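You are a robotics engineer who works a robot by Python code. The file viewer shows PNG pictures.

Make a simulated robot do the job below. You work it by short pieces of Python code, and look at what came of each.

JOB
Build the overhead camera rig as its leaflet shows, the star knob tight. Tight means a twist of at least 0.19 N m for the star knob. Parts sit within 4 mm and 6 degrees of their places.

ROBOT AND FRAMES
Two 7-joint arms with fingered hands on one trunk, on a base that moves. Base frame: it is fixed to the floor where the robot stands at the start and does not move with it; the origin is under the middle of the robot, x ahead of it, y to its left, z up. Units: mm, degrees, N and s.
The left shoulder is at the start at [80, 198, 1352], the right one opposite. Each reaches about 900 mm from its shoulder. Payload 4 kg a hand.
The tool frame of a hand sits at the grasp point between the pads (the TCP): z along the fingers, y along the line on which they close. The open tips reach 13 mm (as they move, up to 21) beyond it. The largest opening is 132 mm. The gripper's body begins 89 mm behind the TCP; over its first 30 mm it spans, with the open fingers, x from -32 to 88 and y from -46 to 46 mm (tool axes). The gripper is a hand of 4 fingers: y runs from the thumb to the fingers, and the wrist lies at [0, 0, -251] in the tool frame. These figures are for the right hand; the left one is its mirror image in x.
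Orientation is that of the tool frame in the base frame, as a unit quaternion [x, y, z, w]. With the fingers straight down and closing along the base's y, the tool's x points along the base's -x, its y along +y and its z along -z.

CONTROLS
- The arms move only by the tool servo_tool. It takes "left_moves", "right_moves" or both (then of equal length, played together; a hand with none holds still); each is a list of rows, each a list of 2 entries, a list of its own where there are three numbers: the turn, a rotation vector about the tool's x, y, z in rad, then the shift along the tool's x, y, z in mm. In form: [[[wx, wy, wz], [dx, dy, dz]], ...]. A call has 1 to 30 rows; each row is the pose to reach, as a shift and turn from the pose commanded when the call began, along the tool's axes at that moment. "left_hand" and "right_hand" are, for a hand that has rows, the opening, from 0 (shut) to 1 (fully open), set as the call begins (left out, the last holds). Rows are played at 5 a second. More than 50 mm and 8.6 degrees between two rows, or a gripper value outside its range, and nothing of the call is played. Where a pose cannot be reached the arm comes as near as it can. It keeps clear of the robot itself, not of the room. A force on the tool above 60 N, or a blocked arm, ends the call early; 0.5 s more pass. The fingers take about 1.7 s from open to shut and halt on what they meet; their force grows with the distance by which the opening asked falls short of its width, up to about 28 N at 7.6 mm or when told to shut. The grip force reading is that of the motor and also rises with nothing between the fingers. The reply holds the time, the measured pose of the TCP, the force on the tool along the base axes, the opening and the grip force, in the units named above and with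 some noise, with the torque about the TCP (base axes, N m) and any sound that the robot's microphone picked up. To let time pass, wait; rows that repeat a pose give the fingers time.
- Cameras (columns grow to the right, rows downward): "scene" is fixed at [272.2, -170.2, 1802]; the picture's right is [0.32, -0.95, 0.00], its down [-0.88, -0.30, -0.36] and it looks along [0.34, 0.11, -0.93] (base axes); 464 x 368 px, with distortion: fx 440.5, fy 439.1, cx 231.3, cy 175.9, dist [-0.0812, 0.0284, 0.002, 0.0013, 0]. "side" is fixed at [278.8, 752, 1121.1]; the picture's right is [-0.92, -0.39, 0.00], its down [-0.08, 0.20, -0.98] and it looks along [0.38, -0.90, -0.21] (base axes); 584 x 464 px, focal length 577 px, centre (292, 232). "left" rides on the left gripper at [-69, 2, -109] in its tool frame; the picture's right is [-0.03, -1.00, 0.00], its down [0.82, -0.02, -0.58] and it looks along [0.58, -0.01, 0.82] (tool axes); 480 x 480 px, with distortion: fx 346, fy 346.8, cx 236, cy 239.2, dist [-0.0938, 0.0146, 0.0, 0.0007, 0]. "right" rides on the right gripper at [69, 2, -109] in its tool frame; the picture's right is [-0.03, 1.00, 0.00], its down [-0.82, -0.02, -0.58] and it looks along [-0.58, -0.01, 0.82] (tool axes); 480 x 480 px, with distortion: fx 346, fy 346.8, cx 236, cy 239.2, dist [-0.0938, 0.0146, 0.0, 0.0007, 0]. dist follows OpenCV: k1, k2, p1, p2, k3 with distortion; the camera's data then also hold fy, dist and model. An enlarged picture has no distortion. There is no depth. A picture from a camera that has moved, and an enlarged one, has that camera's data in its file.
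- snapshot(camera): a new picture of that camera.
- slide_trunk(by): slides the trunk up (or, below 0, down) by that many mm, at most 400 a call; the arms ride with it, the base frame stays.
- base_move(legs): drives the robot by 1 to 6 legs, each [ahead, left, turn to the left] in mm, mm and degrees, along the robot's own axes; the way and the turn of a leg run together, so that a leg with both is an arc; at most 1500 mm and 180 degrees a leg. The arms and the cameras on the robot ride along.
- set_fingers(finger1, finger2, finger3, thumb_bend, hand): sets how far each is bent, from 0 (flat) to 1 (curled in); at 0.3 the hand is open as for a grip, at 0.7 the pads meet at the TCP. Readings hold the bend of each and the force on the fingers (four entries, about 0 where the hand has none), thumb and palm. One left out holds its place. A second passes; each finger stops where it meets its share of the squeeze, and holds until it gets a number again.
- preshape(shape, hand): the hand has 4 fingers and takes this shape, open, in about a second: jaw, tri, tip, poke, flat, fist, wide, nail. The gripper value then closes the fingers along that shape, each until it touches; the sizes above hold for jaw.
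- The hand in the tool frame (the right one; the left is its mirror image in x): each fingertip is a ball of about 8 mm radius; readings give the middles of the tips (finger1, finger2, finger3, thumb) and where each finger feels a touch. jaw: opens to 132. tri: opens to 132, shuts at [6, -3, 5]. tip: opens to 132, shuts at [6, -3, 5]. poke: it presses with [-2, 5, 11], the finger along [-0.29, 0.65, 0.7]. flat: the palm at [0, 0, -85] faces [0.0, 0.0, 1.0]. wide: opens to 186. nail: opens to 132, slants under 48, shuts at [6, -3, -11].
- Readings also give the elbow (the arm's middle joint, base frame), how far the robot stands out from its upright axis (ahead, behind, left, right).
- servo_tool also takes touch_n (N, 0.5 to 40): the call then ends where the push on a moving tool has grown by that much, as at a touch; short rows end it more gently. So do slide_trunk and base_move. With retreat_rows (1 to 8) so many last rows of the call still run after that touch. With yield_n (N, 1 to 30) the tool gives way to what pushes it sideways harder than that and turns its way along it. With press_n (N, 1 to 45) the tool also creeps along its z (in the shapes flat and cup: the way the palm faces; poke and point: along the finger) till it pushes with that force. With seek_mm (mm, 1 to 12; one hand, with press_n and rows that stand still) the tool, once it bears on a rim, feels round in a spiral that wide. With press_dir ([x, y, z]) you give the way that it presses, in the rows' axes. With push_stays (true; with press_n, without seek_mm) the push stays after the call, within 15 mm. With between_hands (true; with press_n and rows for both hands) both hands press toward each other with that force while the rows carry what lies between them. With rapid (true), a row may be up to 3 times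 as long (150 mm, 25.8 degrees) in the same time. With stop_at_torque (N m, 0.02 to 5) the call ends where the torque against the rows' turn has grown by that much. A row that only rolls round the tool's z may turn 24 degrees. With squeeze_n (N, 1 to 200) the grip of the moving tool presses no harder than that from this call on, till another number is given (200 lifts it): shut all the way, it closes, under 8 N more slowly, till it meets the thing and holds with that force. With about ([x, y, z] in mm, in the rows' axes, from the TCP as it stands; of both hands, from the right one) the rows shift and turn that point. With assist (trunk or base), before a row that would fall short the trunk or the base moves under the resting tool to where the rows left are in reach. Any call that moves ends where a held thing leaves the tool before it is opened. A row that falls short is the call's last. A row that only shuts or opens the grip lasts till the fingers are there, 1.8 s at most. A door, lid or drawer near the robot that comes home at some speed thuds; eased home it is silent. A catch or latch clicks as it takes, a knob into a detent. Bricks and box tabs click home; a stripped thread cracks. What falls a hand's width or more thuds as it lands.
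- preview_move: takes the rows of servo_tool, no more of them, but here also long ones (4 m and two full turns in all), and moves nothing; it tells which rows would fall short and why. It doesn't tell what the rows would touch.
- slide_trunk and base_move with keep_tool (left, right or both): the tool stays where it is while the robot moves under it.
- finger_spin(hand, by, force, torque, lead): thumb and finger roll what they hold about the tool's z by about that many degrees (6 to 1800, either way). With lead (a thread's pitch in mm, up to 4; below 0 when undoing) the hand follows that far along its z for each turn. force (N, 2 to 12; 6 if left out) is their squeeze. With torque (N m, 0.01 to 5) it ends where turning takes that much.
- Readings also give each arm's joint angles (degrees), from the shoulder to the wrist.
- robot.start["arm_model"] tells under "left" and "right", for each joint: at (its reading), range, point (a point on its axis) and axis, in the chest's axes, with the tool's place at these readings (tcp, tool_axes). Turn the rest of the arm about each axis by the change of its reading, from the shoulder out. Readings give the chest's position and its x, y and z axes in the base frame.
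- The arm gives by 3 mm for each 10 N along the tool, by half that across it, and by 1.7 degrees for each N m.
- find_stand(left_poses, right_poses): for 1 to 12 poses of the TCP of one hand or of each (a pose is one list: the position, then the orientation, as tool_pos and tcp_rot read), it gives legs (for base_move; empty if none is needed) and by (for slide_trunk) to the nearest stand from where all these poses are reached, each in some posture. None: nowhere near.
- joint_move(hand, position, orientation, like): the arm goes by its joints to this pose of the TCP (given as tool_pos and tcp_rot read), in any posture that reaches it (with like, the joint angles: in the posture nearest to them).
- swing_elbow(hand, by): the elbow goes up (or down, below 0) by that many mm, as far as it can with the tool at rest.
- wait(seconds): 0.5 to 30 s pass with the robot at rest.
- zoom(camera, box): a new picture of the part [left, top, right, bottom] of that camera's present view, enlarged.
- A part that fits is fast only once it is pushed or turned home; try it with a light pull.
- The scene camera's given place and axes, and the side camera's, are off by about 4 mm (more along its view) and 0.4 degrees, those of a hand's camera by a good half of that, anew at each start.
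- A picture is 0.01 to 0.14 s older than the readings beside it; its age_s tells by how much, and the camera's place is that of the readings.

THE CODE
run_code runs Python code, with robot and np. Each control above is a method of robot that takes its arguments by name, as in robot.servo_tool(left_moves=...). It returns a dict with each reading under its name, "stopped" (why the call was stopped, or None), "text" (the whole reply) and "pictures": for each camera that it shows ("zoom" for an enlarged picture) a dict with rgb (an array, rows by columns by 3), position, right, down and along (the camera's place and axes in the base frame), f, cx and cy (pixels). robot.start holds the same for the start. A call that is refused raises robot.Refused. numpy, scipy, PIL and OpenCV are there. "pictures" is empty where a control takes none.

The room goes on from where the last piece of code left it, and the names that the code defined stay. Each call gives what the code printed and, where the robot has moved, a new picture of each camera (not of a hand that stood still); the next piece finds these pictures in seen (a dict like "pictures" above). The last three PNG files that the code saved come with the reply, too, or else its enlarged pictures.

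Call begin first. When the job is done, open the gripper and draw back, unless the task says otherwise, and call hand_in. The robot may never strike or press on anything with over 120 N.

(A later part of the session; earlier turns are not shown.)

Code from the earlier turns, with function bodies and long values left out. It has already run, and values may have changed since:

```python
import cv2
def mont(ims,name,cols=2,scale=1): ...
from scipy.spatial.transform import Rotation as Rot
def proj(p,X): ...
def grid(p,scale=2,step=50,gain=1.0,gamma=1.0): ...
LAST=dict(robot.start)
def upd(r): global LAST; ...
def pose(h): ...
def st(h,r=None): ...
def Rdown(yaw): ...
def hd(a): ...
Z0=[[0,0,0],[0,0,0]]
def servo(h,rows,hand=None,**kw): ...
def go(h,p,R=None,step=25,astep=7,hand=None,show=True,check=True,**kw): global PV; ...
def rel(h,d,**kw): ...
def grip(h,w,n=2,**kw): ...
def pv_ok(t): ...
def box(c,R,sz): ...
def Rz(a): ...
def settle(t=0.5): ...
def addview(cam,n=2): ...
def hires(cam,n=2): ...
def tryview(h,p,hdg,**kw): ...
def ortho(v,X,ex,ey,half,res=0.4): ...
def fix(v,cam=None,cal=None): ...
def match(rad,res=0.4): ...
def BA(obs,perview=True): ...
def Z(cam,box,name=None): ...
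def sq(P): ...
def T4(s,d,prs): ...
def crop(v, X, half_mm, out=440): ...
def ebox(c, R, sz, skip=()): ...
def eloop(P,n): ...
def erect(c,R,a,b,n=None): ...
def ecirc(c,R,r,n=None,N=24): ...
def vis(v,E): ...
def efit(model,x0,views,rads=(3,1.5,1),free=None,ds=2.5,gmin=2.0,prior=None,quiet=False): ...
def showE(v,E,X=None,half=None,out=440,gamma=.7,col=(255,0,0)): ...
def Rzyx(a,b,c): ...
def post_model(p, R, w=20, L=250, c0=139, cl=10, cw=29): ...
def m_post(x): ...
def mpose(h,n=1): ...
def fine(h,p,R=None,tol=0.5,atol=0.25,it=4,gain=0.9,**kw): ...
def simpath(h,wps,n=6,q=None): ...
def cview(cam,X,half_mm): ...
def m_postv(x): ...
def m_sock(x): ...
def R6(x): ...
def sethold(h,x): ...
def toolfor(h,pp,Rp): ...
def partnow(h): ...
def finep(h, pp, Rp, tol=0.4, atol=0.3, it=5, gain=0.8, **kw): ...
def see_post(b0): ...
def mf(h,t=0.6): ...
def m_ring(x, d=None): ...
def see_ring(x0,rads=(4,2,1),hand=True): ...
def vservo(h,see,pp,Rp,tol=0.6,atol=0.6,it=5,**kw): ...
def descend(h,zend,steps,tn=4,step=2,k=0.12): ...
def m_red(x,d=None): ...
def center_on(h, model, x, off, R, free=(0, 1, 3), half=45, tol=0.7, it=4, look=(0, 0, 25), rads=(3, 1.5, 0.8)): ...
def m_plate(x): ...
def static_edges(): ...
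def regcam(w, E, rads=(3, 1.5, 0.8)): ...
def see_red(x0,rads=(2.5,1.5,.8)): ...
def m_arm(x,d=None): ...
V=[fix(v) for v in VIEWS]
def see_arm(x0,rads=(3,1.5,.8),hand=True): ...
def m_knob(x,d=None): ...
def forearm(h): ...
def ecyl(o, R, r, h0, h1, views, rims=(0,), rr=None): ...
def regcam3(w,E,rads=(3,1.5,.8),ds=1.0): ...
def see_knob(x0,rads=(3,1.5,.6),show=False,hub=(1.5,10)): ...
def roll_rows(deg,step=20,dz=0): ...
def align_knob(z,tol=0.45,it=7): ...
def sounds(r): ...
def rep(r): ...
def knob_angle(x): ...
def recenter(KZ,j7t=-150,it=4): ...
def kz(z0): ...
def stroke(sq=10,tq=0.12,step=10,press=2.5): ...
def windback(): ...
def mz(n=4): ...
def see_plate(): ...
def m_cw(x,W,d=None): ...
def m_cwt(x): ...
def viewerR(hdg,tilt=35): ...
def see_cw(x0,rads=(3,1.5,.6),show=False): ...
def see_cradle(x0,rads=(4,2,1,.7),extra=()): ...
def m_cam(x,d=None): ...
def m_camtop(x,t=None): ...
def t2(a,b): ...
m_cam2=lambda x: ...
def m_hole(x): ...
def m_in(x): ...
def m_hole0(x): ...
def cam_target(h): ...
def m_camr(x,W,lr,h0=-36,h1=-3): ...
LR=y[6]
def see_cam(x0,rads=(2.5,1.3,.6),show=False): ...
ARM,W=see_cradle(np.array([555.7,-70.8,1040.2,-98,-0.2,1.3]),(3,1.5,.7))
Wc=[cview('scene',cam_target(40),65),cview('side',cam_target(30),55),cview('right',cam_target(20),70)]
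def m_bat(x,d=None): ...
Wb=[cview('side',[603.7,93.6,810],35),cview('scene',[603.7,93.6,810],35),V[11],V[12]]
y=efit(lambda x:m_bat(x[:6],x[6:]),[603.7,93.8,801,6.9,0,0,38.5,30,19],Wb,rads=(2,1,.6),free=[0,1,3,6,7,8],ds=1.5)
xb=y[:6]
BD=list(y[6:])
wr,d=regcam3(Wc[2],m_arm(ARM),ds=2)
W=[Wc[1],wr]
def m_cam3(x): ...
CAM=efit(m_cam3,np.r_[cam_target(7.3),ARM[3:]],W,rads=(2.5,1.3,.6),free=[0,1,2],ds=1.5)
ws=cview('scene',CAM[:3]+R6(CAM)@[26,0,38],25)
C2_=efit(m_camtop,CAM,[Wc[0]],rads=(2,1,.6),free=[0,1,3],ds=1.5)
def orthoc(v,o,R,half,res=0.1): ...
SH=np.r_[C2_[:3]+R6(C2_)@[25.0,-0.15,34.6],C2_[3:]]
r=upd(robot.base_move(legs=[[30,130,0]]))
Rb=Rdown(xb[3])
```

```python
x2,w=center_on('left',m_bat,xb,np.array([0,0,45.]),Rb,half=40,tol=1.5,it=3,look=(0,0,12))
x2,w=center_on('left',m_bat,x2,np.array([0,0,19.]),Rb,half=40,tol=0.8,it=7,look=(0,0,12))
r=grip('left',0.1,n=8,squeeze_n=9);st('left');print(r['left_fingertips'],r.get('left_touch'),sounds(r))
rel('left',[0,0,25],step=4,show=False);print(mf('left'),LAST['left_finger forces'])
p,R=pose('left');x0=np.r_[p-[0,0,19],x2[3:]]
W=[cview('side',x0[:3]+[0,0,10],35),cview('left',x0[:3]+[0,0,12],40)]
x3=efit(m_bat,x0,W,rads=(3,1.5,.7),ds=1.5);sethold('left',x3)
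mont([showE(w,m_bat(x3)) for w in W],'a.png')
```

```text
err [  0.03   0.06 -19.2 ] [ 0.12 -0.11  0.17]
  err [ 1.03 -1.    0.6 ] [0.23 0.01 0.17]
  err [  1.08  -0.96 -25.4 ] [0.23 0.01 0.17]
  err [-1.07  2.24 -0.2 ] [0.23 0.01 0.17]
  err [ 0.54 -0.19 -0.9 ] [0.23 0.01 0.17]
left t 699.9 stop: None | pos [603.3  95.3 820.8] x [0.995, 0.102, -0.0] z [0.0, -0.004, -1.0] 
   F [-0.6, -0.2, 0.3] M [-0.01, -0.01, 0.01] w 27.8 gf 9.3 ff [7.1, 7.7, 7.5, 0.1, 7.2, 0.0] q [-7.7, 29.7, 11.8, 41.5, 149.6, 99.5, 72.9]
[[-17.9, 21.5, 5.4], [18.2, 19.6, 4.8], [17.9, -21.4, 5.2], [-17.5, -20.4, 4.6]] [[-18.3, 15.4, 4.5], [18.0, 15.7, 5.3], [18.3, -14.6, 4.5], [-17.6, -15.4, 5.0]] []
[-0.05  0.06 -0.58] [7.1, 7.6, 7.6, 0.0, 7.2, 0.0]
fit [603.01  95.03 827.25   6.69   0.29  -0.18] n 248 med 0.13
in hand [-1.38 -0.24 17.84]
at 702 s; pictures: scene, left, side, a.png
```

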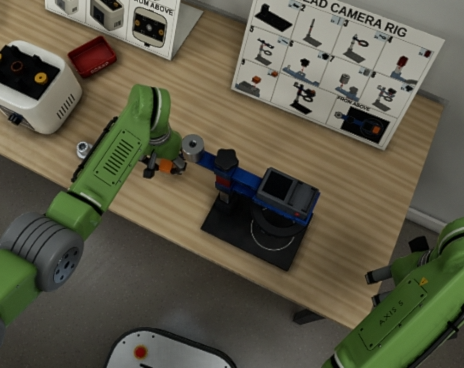

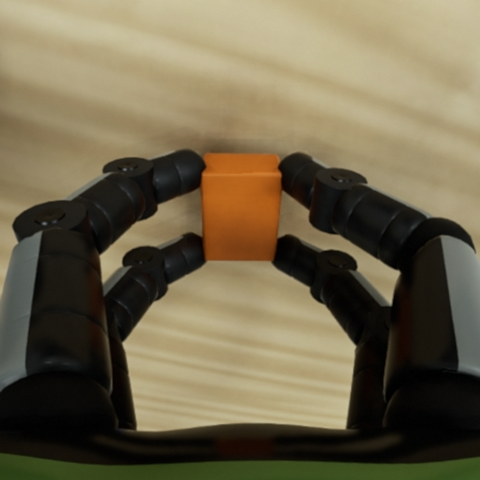

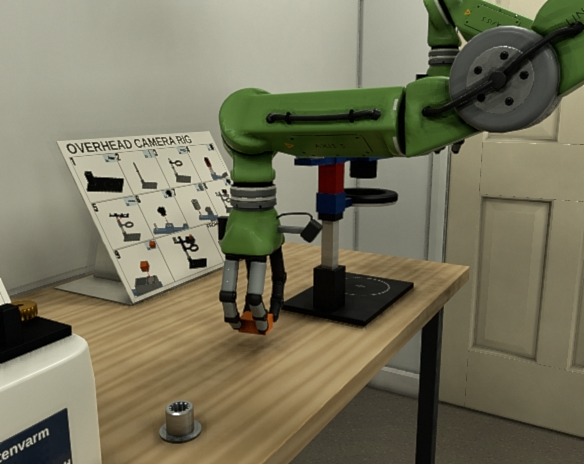

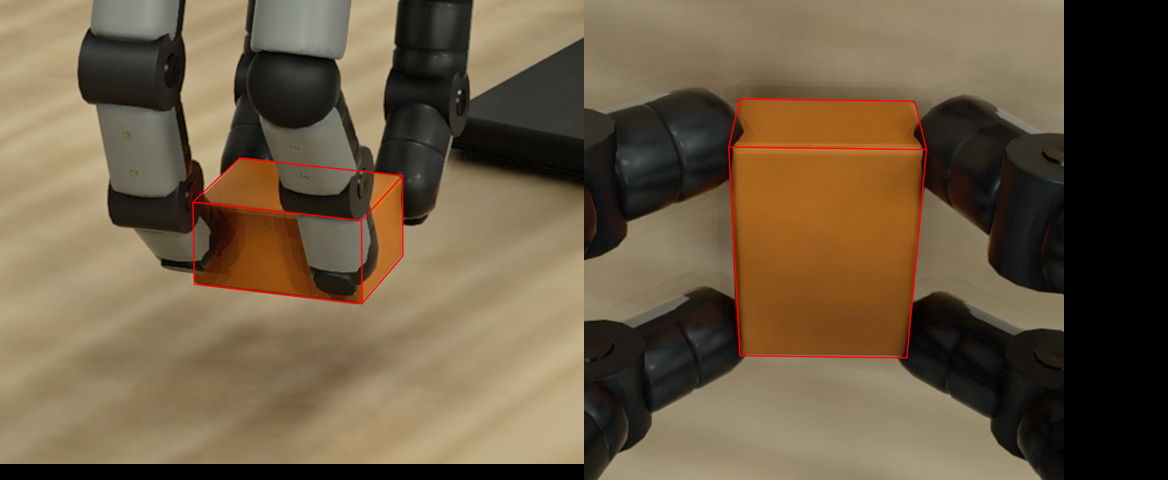

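```python
go('left',[603,160,900],None,step=12,show=False)
go('left',[600,170,1060],None,step=20,show=False)
upd(robot.slide_trunk(by=1429-LAST['chest position'][2]))
go('left',[600,170,1165],Rdown(-7.8),step=20,show=False)
r=upd(robot.base_move(legs=[[-30,-140,0]]));print(r['stopped'],r['robot x, y, heading'],r['chest position']);st('right')
go('right',[430,-450,1075],Rdown(-155),show=False,hand=0.8)
go('right',[385,-300,1050],viewerR(27),step=15,show=False)
ARM,W=see_cradle(ARM,(2,1,.7));wsc=cview('scene',cam_target(40),65)
C3_=efit(m_camtop,C2_,[wsc],rads=(2,1,.6),free=[0,1,3],ds=1.5);SH=np.r_[C3_[:3]+R6(C3_)@[25.0,-0.15,34.6],C3_[3:]];print(SH)
RS=R6(SH);RBt=RS@Rz(90)
def bat_target(h): return SH[:3]+RS[:,2]*h
tp,tR=toolfor('left',bat_target(65),RBt);go('left',tp,tR,step=15,show=False)
tp,tR=toolfor('left',bat_target(20),RBt);go('left',tp,tR,step=8,touch_n=3)
def m_shoe(x):
    R=R6(x);o=np.array(x[:3]);E=[];z=R[:,2];h=4.8
    for s in(1,-1):
        E+=ebox(o+R@[s*16.7,0,h/2],R,[2.2,45.8,h],skip=[(2,-1)])
        for t in(1,-1): E+=ebox(o+R@[s*12,t*21.8,h/2],R,[7.2,2.2,h],skip=[(2,-1),(0,s)])
    return E
x0=partnow('left');c=bat_target(12)
W=[cview('side',c,30),cview('left',c,40),cview('right',c,40)]
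mont([showE(w,m_bat(x0)+m_shoe(SH),gamma=.55) for w in W],'a.png',cols=2)
```

```text
None [-26.7, -171.4, -0.0] [-21.1, -173.7, 1432.9]
right t 710.8 stop: None | pos [ 416.1 -557.5 1075. ] x [-0.867, -0.499, -0.003] z [0.001, 0.004, -1.0] 
   F [0.2, 0.0, 0.2] M [0.03, 0.0, -0.02] w 52.8 gf 0.0 ff [0.0, 0.0, 0.0, 0.0, 0.0, 0.1] q [27.1, -20.1, 86.0, 47.7, 118.4, 149.8, -28.7]
  !! off by 6.825686778632566
  !! off by 3.31511689085018
fit [ 555.39  -71.24 1040.03  -97.91   -0.22    1.63] n 511 med 0.13
fit [ 538.48 -189.51 1046.03  -97.84   -0.15    1.6 ] n 171 med 0.15
[ 534.88 -215.22 1079.92  -97.84   -0.15    1.6 ]
left t 722.5 stop: None | pos [ 538.3 -215.3 1118.9] x [0.988, -0.157, -0.006] z [-0.002, 0.022, -1.0] 
   F [0.8, -0.3, -0.9] M [-0.01, 0.01, 0.02] w 27.7 gf 8.9 ff [7.6, 7.2, 7.0, 0.1, 7.6, 0.0] q [-27.1, 24.5, 59.0, 27.1, 121.5, 144.4, 50.5]
at 722 s; pictures: scene, right, left, side, a.png
```

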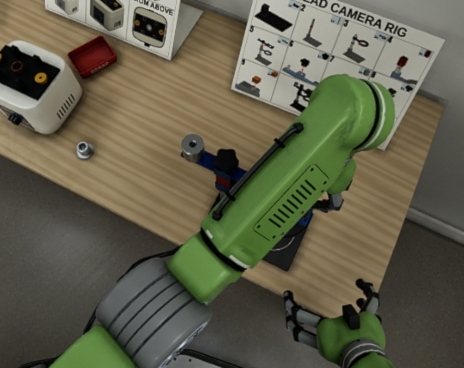

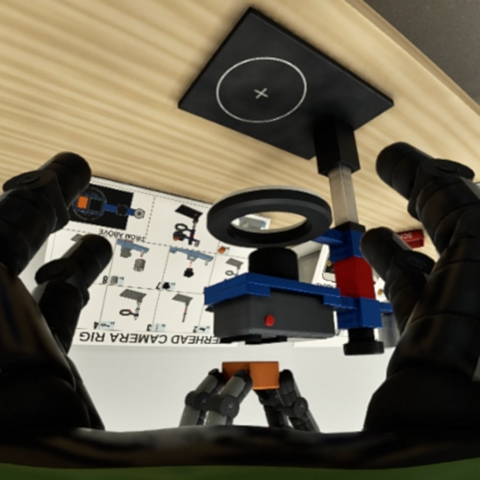

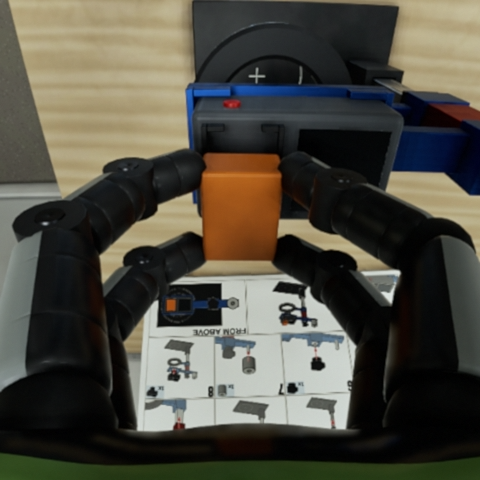

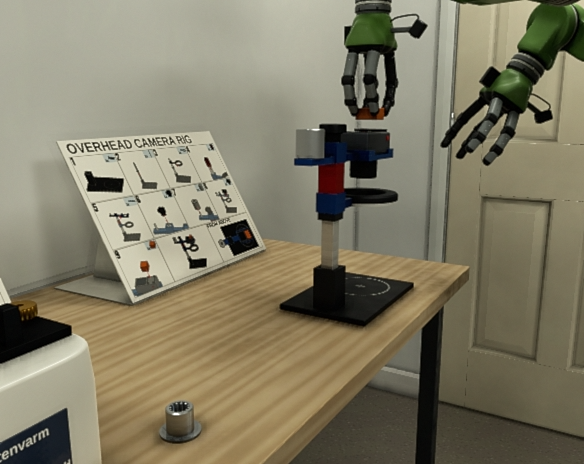

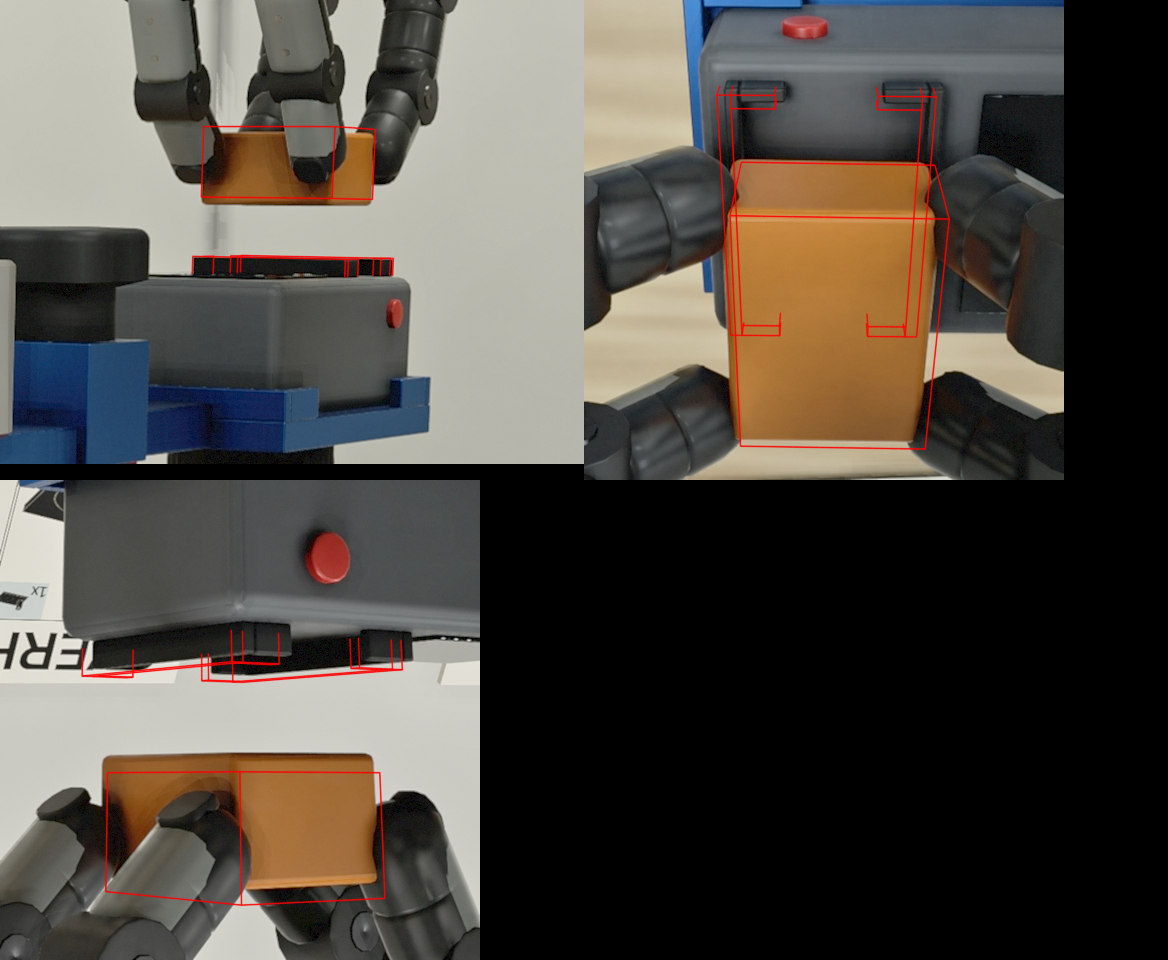

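```python
def sil(o,R,hx,hy,h0,h1,w,rad=0.,n=None):
    t=w['position']-o;t=t-R[:,2]*(t@R[:,2]);t/=np.linalg.norm(t);s=np.cross(R[:,2],t);E=[]
    n=t if n is None else n
    for sg in(1,-1):
        c=max([R@[a*(hx-rad),b*(hy-rad),0] for a in(1,-1) for b in(1,-1)],key=lambda c:sg*(c@s))+sg*s*rad
        E.append((o+c+R[:,2]*h0,o+c+R[:,2]*h1,[n]))
    return E
def shoe_E(w):
    o=SH[:3];z=RS[:,2]
    return sil(o,RS,17.8,22.9,1.2,3.9,w)+sil(o,RS,17.8,22.9,1.5,3.6,w)
def zreg(w):
    # top of the shoe's long walls
    return [(SH[:3]+RS@[s*17.8,-20,4.8],SH[:3]+RS@[s*17.8,20,4.8],[RS[:,2]+0*RS[:,0]]) for s in(1,-1)]
def see_bat(x0,rads=(2.5,1.2,.5),show=False):
    c=bat_target(9);ws=cview('side',c,30);wr=cview('right',c,40);wl=cview('left',bat_target(14),42)
    wr,d=regcam3(wr,m_arm(ARM),ds=2) if False else (wr,0)
    wr,d=regcam3(wr,shoe_E(wr)+[(SH[:3]+RS@[17.8,-20,4.8],SH[:3]+RS@[17.8,20,4.8],[RS[:,0]])][:0]+[(SH[:3]+RS@[-17.8,-15,4.8],SH[:3]+RS@[-17.8,20,4.8],[RS[:,0]])],rads=(3,1.5,.6),ds=.5)
    ws,d2=regcam3(ws,shoe_E(ws),rads=(1.5,.6),ds=.5)
    W=[ws,wr];dirs=[(w['position']-c)/np.linalg.norm(w['position']-c) for w in W]
    def m(x):
        R=R6(x);o=np.array(x[:3]);E=[]
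        for i,w in enumerate(W): E+=sil(o,R,19.9,14.9,1.5,4.0,w,1.2,dirs[i]-dirs[1-i])
        E.append((o+R@[-15,14.5,0],o+R@[15,14.5,0],[dirs[0]-dirs[1]]))
        return E
    x=efit(m,x0,W,rads=rads,free=[0,1,2],ds=.5,quiet=True)
    # heading against the camera body, both seen by the left hand's camera
    cc=efit(lambda x:m_camtop(x)[:4]+m_cam(x),C3_,[wl],rads=(3,1.5,.6),free=[0,1,3],quiet=True,ds=1.5)
    bb=efit(lambda x:erect(np.array(x[:3])+R6(x)[:,2]*BD[2],R6(x),BD[0],BD[1]),x,[wl],rads=(3,1.5,.6),free=[0,1,3],quiet=True,ds=1.5)
    x[3]=bb[3]-(cc[3]-C3_[3]);print('   left-cam offset',(bb[:2]-(cc[:2]-C3_[:2]))-x[:2],'yaw',x[3].round(2),'regs',d,d2)
    if show: mont([showE(w,m(x)+shoe_E(w),gamma=.6) for w in W]+[showE(wl,m_bat(bb)+m_camtop(cc),gamma=.6)],'a.png')
    return x,W
x,W=see_bat(partnow('left'),show=True);print(x,bat_target(20))
```

```text
left-cam offset [ 0.83 -0.87] yaw -7.87 regs [ 0.64 -0.32  1.2 ] [-0. -0. -0.]
[ 537.39 -215.85 1099.     -7.87    1.76    0.11] [ 534.85 -215.78 1099.91]
at 722 s; pictures: a.png
```

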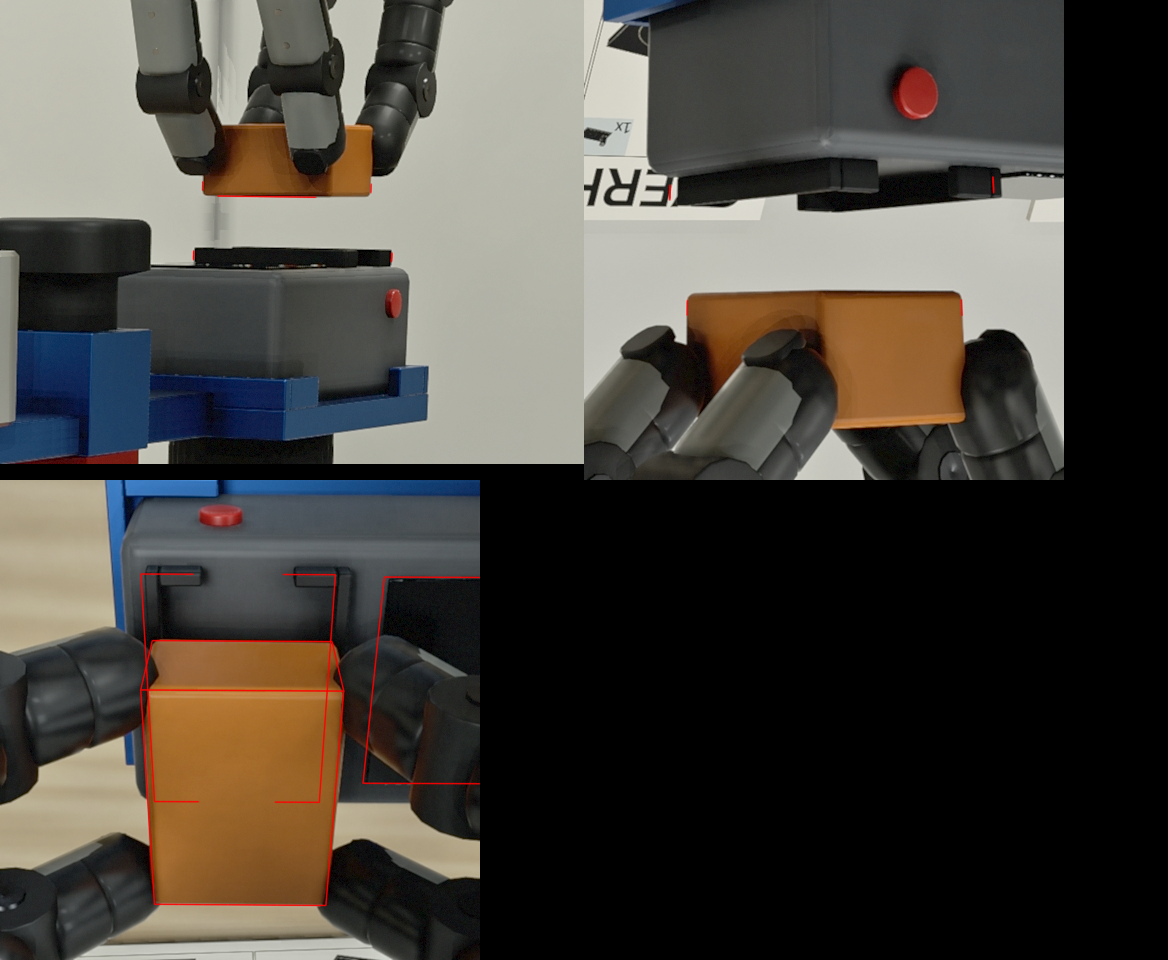

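```python
wr0=W[1];dep=(SH[:3]-wr0['position'])@wr0['along']
DR=np.array([0.64,-0.32,1.2])-wr0['right']*8*dep/wr0['f']
def see_bat(x0,rads=(2.5,1.2,.5),show=False):
    c=bat_target(7);ws=cview('side',c,30);wr=cview('right',c,36);wl=cview('left',bat_target(14),42)
    wr['position']=wr['position']+DR
    W=[ws,wr];dirs=[(w['position']-c)/np.linalg.norm(w['position']-c) for w in W]
    def m(x):
        R=R6(x);o=np.array(x[:3]);E=[]
        for i,w in enumerate(W): E+=sil(o,R,19.9,14.9,1.5,4.0,w,1.2,dirs[i]-dirs[1-i])
        E.append((o+R@[-15,14.5,0],o+R@[15,14.5,0],[dirs[0]-dirs[1]]))
        return E
    x=efit(m,x0,W,rads=rads,free=[0,1,2],ds=.5,quiet=True)
    cc=efit(lambda x:m_camtop(x)[:4]+m_cam(x),C3_,[wl],rads=(3,1.5,.6),free=[0,1,3],quiet=True,ds=1.5)
    bb=efit(lambda x:erect(np.array(x[:3])+R6(x)[:,2]*BD[2],R6(x),BD[0],BD[1]),x,[wl],rads=(3,1.5,.6),free=[0,1,3],quiet=True,ds=1.5)
    x[3]=bb[3]-(cc[3]-C3_[3]);print('   left-cam offset',(bb[:2]-(cc[:2]-C3_[:2]))-x[:2],'yaw',x[3].round(2))
    if show: mont([showE(w,m(x)+shoe_E(w),gamma=.6) for w in W]+[grid(wl,1,gamma=.6)],'a.png')
    return x,W
x,W=see_bat(x);sethold('left',x)
x,W=vservo('left',see_bat,bat_target(7.3),RBt,tol=0.4,atol=0.7,it=8,touch_n=2)
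x,W=see_bat(x,show=True)
```

```text
left-cam offset [0.49 0.46] yaw -7.84
in hand [-0.09  2.39 19.96]
   left-cam offset [0.51 0.5 ] yaw -7.75
in hand [-0.1   2.4  19.96]
  visual err [ 2.91 -1.79 11.68] [ 0.16 -0.06  0.09]
finep 0 err [-0.89 -0.99 -1.52] ang [ 0.16 -0.06  0.2 ]
   left-cam offset [-0.11  0.73] yaw -11.71
in hand [ 0.62  0.55 19.16]
  visual err [ 0.12  0.71 -0.69] [ 0.15 -0.07 -3.87]
finep 0 err [ 0.14  1.28 -0.09] ang [ 0.28 -0.11 -0.43]
   left-cam offset [0.04 0.6 ] yaw -4.49
in hand [ 1.72  2.16 18.83]
  visual err [ 1.08 -0.44  0.19] [ 0.28 -0.1   3.35]
finep 0 err [0.6  0.48 0.51] ang [-0.08 -0.16  0.48]
   left-cam offset [-1.73  1.76] yaw -8.78
in hand [ 0.26  2.8  19.  ]
  visual err [-0.93  0.06  0.33] [-0.08 -0.16 -0.94]
finep 0 err [-0.44 -1.64 -0.17] ang [-0.07 -0.05 -0.36]
   left-cam offset [-0.2   0.55] yaw -6.8
in hand [ 0.65  0.89 19.54]
  visual err [ 0.2   0.21 -0.67] [-0.07 -0.05  1.04]
finep 0 err [ 0.29  1.56 -1.07] ang [-0.19 -0.03  0.46]
   left-cam offset [1.69 0.15] yaw -7.35
in hand [ 0.39  2.43 20.7 ]
  visual err [-0.2   0.1  -2.25] [-0.19 -0.03  0.49]
finep 0 err [-1.43  0.58  0.63] ang [ 0.3   0.28 -0.09]
   left-cam offset [0.73 0.61] yaw -7.85
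in hand [ 1.6   2.74 19.14]
  visual err [-0.27  0.04  2.16] [ 0.3   0.28 -0.02]
finep 0 err [ 1.36 -2.08 -0.12] ang [-0.06  0.19 -0.03]
   left-cam offset [-0.27  0.75] yaw -11.46
in hand [-0.33  1.07 18.86]
  visual err [-0.28 -0.14  0.21] [-0.05  0.19 -3.62]
   left-cam offset [-0.69  0.77] yaw -11.47
at 729 s; pictures: scene, left, side, a.png
```

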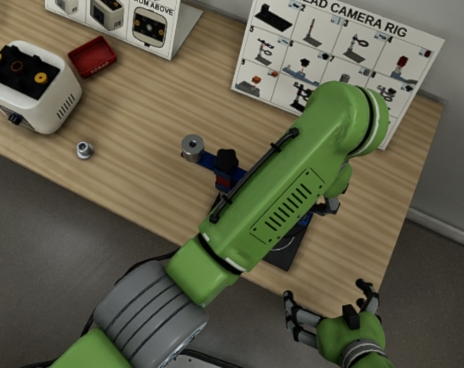

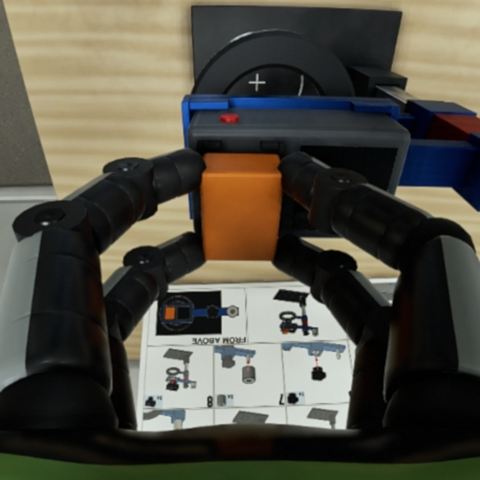

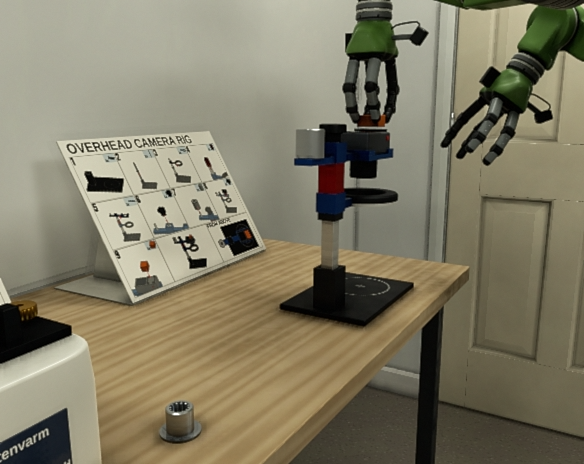

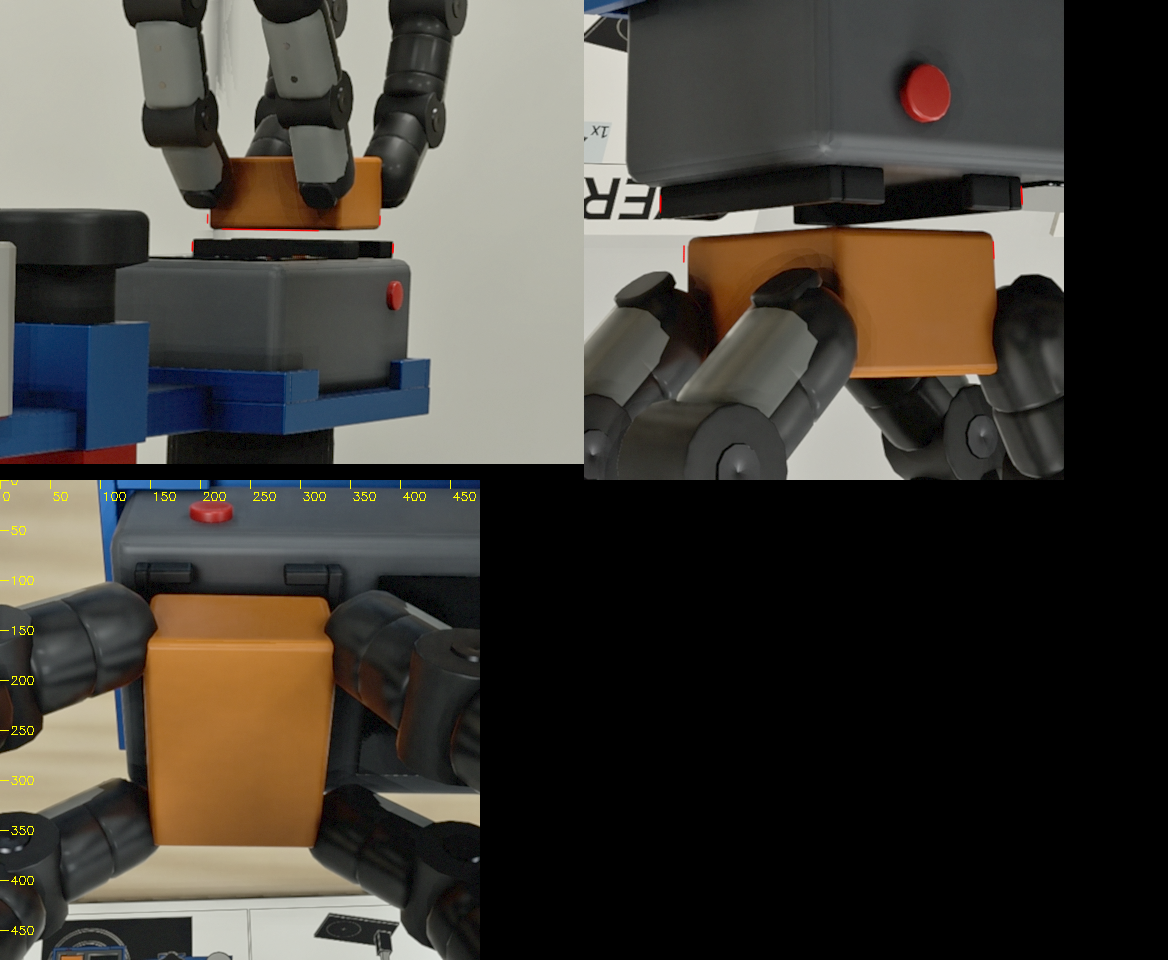

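```python
def see_bat(x0,rads=(2.0,1.0,.5),show=False):
    c=bat_target(7);ws=cview('side',c,30);wr=cview('right',c,36);wr['position']=wr['position']+DR
    W=[ws,wr];dirs=[(w['position']-c)/np.linalg.norm(w['position']-c) for w in W]
    R=pose('left')[1];x0=np.array(x0);x0[3]=np.degrees(np.arctan2(R[1,0],R[0,0]))+0.85
    def m(x):
        R=R6(x);o=np.array(x[:3]);E=[]
        for i,w in enumerate(W): E+=sil(o,R,19.9,14.9,1.5,4.0,w,1.2,dirs[i]-dirs[1-i])
        E.append((o+R@[-15,14.5,0],o+R@[15,14.5,0],[dirs[0]-dirs[1]]))
        return E
    x=efit(m,x0,W,rads=rads,free=[0,1,2],ds=.5,quiet=True)
    if show: mont([showE(w,m(x)+shoe_E(w),gamma=.6) for w in W],'a.png')
    return x,W
x,W=see_bat(x);sethold('left',x)
x,W=vservo('left',see_bat,bat_target(7.0),RBt,tol=0.4,atol=0.8,it=8,touch_n=2)
x,W=see_bat(x,show=True)
```

```text
in hand [-0.32  1.06 18.85]
in hand [-0.33  1.06 18.85]
  visual err [-0.28 -0.13  0.51] [-0.05  0.19 -0.25]
at 729 s; pictures: a.png
```

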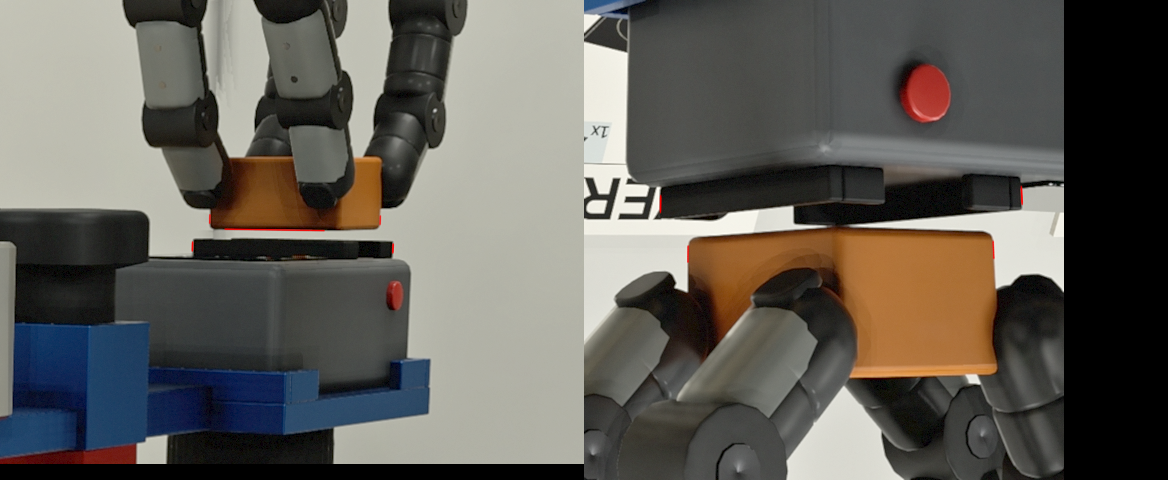

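```python
r=go('left',pose('left')[0]-RS[:,2]*9.5,None,step=1.0,touch_n=2,check=False);print(mf('left'),partnow('left')[:3]-SH[:3],sounds(r))
c=bat_target(7);ws=cview('side',c,30);wr=cview('right',c,36);wl=cview('left',bat_target(12),42)
mont([grid(ws,1,gamma=.6),np.rot90(grid(wr,1,gamma=.6),2),grid(wl,1,gamma=.6)],'a.png')
```

```text
left t 731.5 stop: stopped in row 10 (left hand): the force on the tool changed by as much as was asked; the commanded pose now lies on the row's line, as far along as the tool got | pos [ 534.5 -213.9 1098.4] x [0.988, -0.155, -0.009] z [-0.007, 0.019, -1.0] 
   F [-0.7, -0.2, -0.4] M [0.03, 0.03, 0.01] w 27.7 gf 9.2 ff [7.5, 7.1, 7.1, 0.0, 7.6, 0.1] q [-26.9, 22.9, 58.2, 27.6, 124.4, 140.9, 53.2]
[ 0.14  0.01 -0.76] [0.81 0.17 2.21] ["stopped in row 10 (left hand): the force on the tool changed by as much as was asked; the commanded pose now lies on the row's line, as far along as the tool got"]
at 732 s; pictures: scene, left, side, a.png
```

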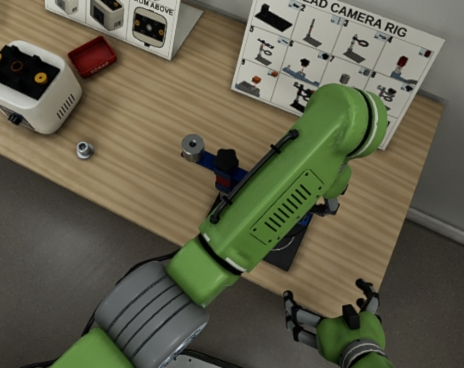

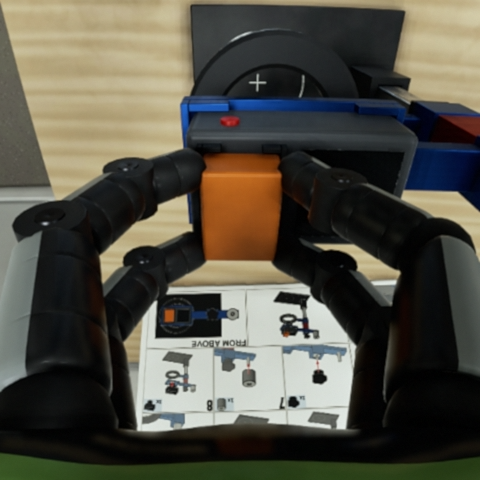

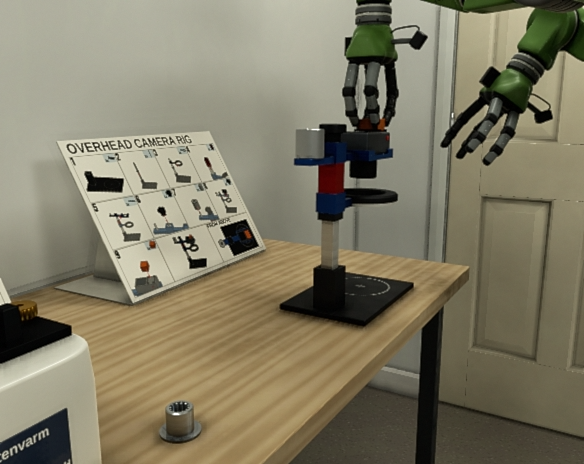

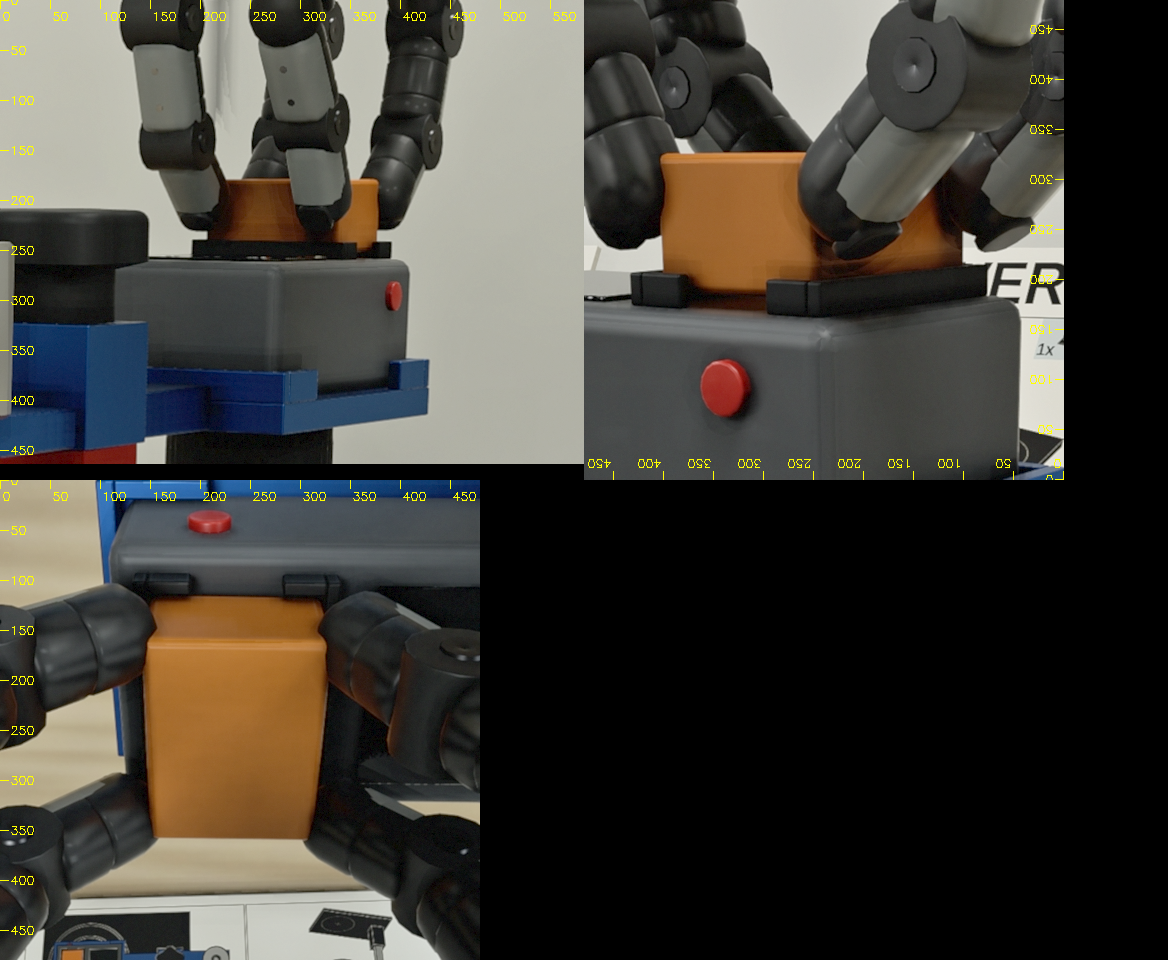

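```python
r=servo('left',[Z0]*10,press_n=3);st('left');print(sounds(r),partnow('left')[:3]-SH[:3])
w1=cview('right',bat_target(7),36)
r=grip('left',0.36,n=4,squeeze_n=200);print(sounds(r))
rel('left',[0,0,60],step=8,touch_n=3,show=False)
go('left',[560,-60,1175],None,show=False);go('left',[520,170,1140],None,show=False)
c=bat_target(7);ws=cview('side',c,30);wr=cview('right',c,36);wsc=cview('scene',c,30)
B=efit(m_bat,np.r_[SH[:3],SH[3]+90,1.6,0],[ws,wsc],rads=(2,1,.5),ds=1.5);print(RS.T@(B[:3]-SH[:3]),np.degrees(Rot.from_matrix(RBt.T@R6(B)).as_rotvec()))
mont([grid(ws,1,gamma=.6),np.rot90(grid(wr,1,gamma=.6),2),showE(wsc,m_bat(B),gamma=.6),np.rot90(grid(w1,1,gamma=.6),2)],'a.png')
```

```text
left t 734.3 stop: None | pos [ 535.4 -213.6 1098.9] x [0.988, -0.155, -0.007] z [-0.005, 0.018, -1.0] 
   F [1.1, -0.5, 2.9] M [0.05, -0.04, 0.0] w 27.7 gf 9.1 ff [7.9, 7.7, 7.2, 0.0, 7.7, 0.1] q [-26.9, 22.6, 58.1, 28.0, 124.5, 140.7, 53.3]
['heard: snap'] [-0.05  0.97  0.11]
[]
fit [ 535.33 -215.52 1079.84   -8.07    2.13    0.05] n 195 med 0.09
[ 0.24  0.49 -0.07] [ 0.53 -0.11 -0.23]
at 744 s; pictures: scene, left, side, a.png
```

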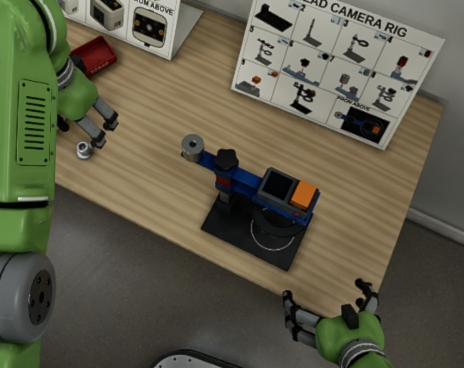

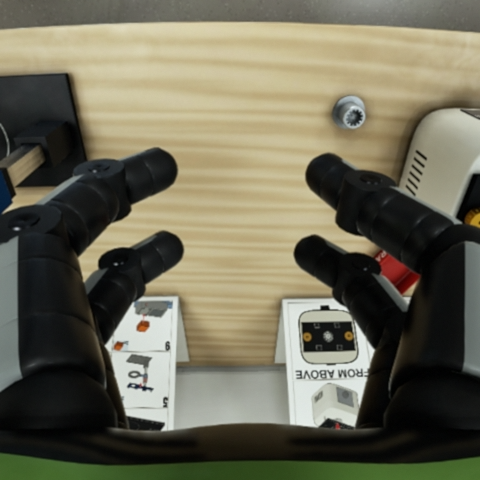

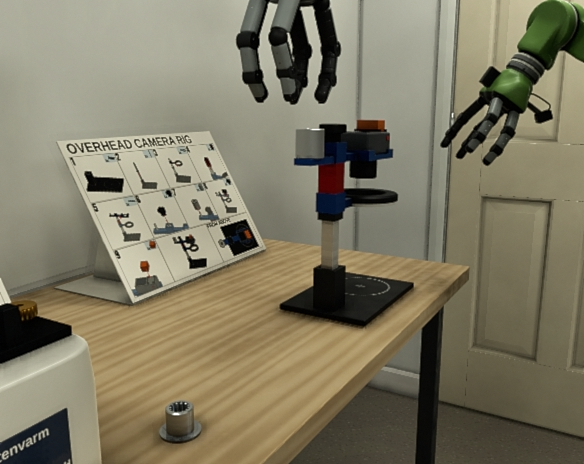

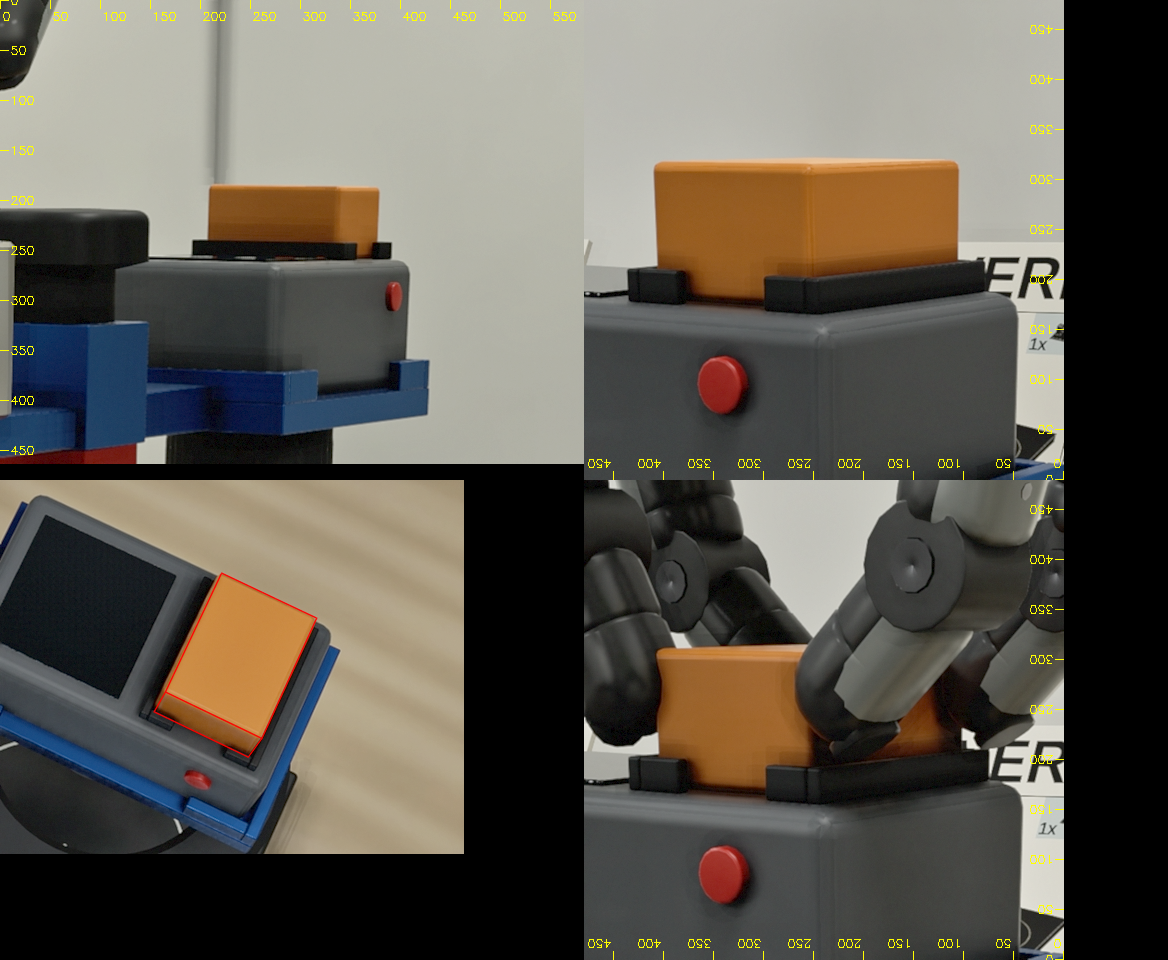

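```python
ARM,W=see_cradle(ARM,(2,1,.7))
CW=ARM[:3]+R6(ARM)@[-67.8,0.2,9.7+39.8];print(CW)
# counterweight: the finger pair at tool x=+18 on its top face, the other pair in free air on the side away from the knob
Rc=Rdown(-97.8);grip('left',0.085,n=3)
go('left',[560,100,1140],Rc,show=False)
tp=CW-18*hd(-97.8)
go('left',tp+[0,0,30],Rc,step=12,show=False);fine('left',tp+[0,0,22],Rc,it=2,tol=1,gain=.7)
r=rel('left',[0,0,-14],step=1.2,touch_n=2,show=False);print(sounds(r),LAST['left_tool_pos'])
r=servo('left',[Z0]*10,press_n=7);st('left');print(sounds(r))
w1=cview('side',CW,45)
rel('left',[0,0,55],step=6,show=False)
# battery: same, the free pair toward the robot
BT=B[:3]+R6(B)[:,2]*BD[2];Rb2=Rdown(-7.8);grip('left',0.03,n=3);tp=BT-18*hd(-7.8)
go('left',tp+[0,60,62],Rb2,show=False);go('left',tp+[0,0,35],Rb2,step=10,show=False);fine('left',tp+[0,0,22],Rb2,it=2,tol=1,gain=.7)
r=rel('left',[0,0,-14],step=1.2,touch_n=2,show=False);print(sounds(r),LAST['left_tool_pos'])
r=servo('left',[Z0]*10,press_n=7);st('left');print(sounds(r))
w2=cview('side',BT,45);w3=cview('right',BT-[0,0,15],55)
rel('left',[0,0,60],step=6,show=False)
mont([w1,w2,np.rot90(w3['rgb'],2)],'a.png')
```

```text
fit [ 555.7   -71.26 1040.06  -97.91    0.03    1.71] n 524 med 0.13
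[ 565.     -5.62 1091.56]
fine 1 err [-1.55  0.29  2.44] [-0.4   0.11 -0.07]
left t 756.2 stop: stopped in row 10 (left hand): the force on the tool changed by as much as was asked; the commanded pose now lies on the row's line, as far along as the tool got | pos [ 565.1   12.1 1106. ] x [-0.137, -0.991, 0.007] z [-0.002, -0.007, -1.0] 
   F [0.1, -0.1, 1.0] M [0.0, 0.03, -0.01] w 10.1 gf 0.1 ff [0.0, 0.5, 0.0, 0.1, 0.0, 0.0] q [-1.2, 13.8, 76.3, 17.7, 127.8, 138.1, -59.0]
["stopped in row 10 (left hand): the force on the tool changed by as much as was asked; the commanded pose now lies on the row's line, as far along as the tool got"] [565.1, 12.1, 1106.0]
left t 758.6 stop: None | pos [ 566.7   13.  1104.2] x [-0.137, -0.991, 0.008] z [-0.001, -0.008, -1.0] 
   F [0.1, 1.4, 6.6] M [-0.08, 0.02, 0.01] w 10.3 gf 0.1 ff [0.1, 3.3, 3.1, 0.0, 0.0, 0.0] q [-1.2, 13.6, 75.9, 18.3, 128.2, 137.5, -58.6]
[]
  !! off by 4.101219330881976
fine 1 err [-0.01  0.69  0.39] [-0.23  0.02  0.23]
left t 772.7 stop: stopped in row 11 (left hand): the force on the tool changed by as much as was asked; the commanded pose now lies on the row's line, as far along as the tool got | pos [ 517.1 -214.7 1113.8] x [0.991, -0.134, 0.002] z [0.002, -0.002, -1.0] 
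   F [0.2, 0.5, 0.0] M [0.0, -0.06, 0.02] w 3.6 gf 0.0 ff [0.0, 0.0, 0.2, 0.0, 0.0, 0.1] q [-27.4, 17.2, 65.2, 29.4, 121.9, 145.5, 51.7]
["stopped in row 11 (left hand): the force on the tool changed by as much as was asked; the commanded pose now lies on the row's line, as far along as the tool got"] [517.1, -214.7, 1113.8]
left t 775.1 stop: None | pos [ 518.3 -212.9 1109.8] x [0.991, -0.134, 0.008] z [0.008, -0.005, -1.0] 
   F [0.0, 0.0, 6.9] M [0.04, -0.1, 0.02] w 3.3 gf 0.1 ff [0.0, 0.0, 6.9, 0.0, 0.0, 0.1] q [-27.3, 17.1, 64.2, 30.4, 122.5, 144.6, 52.3]
[]
  !! off by 3.880721582386352
at 778 s; pictures: scene, left, side, a.png
```

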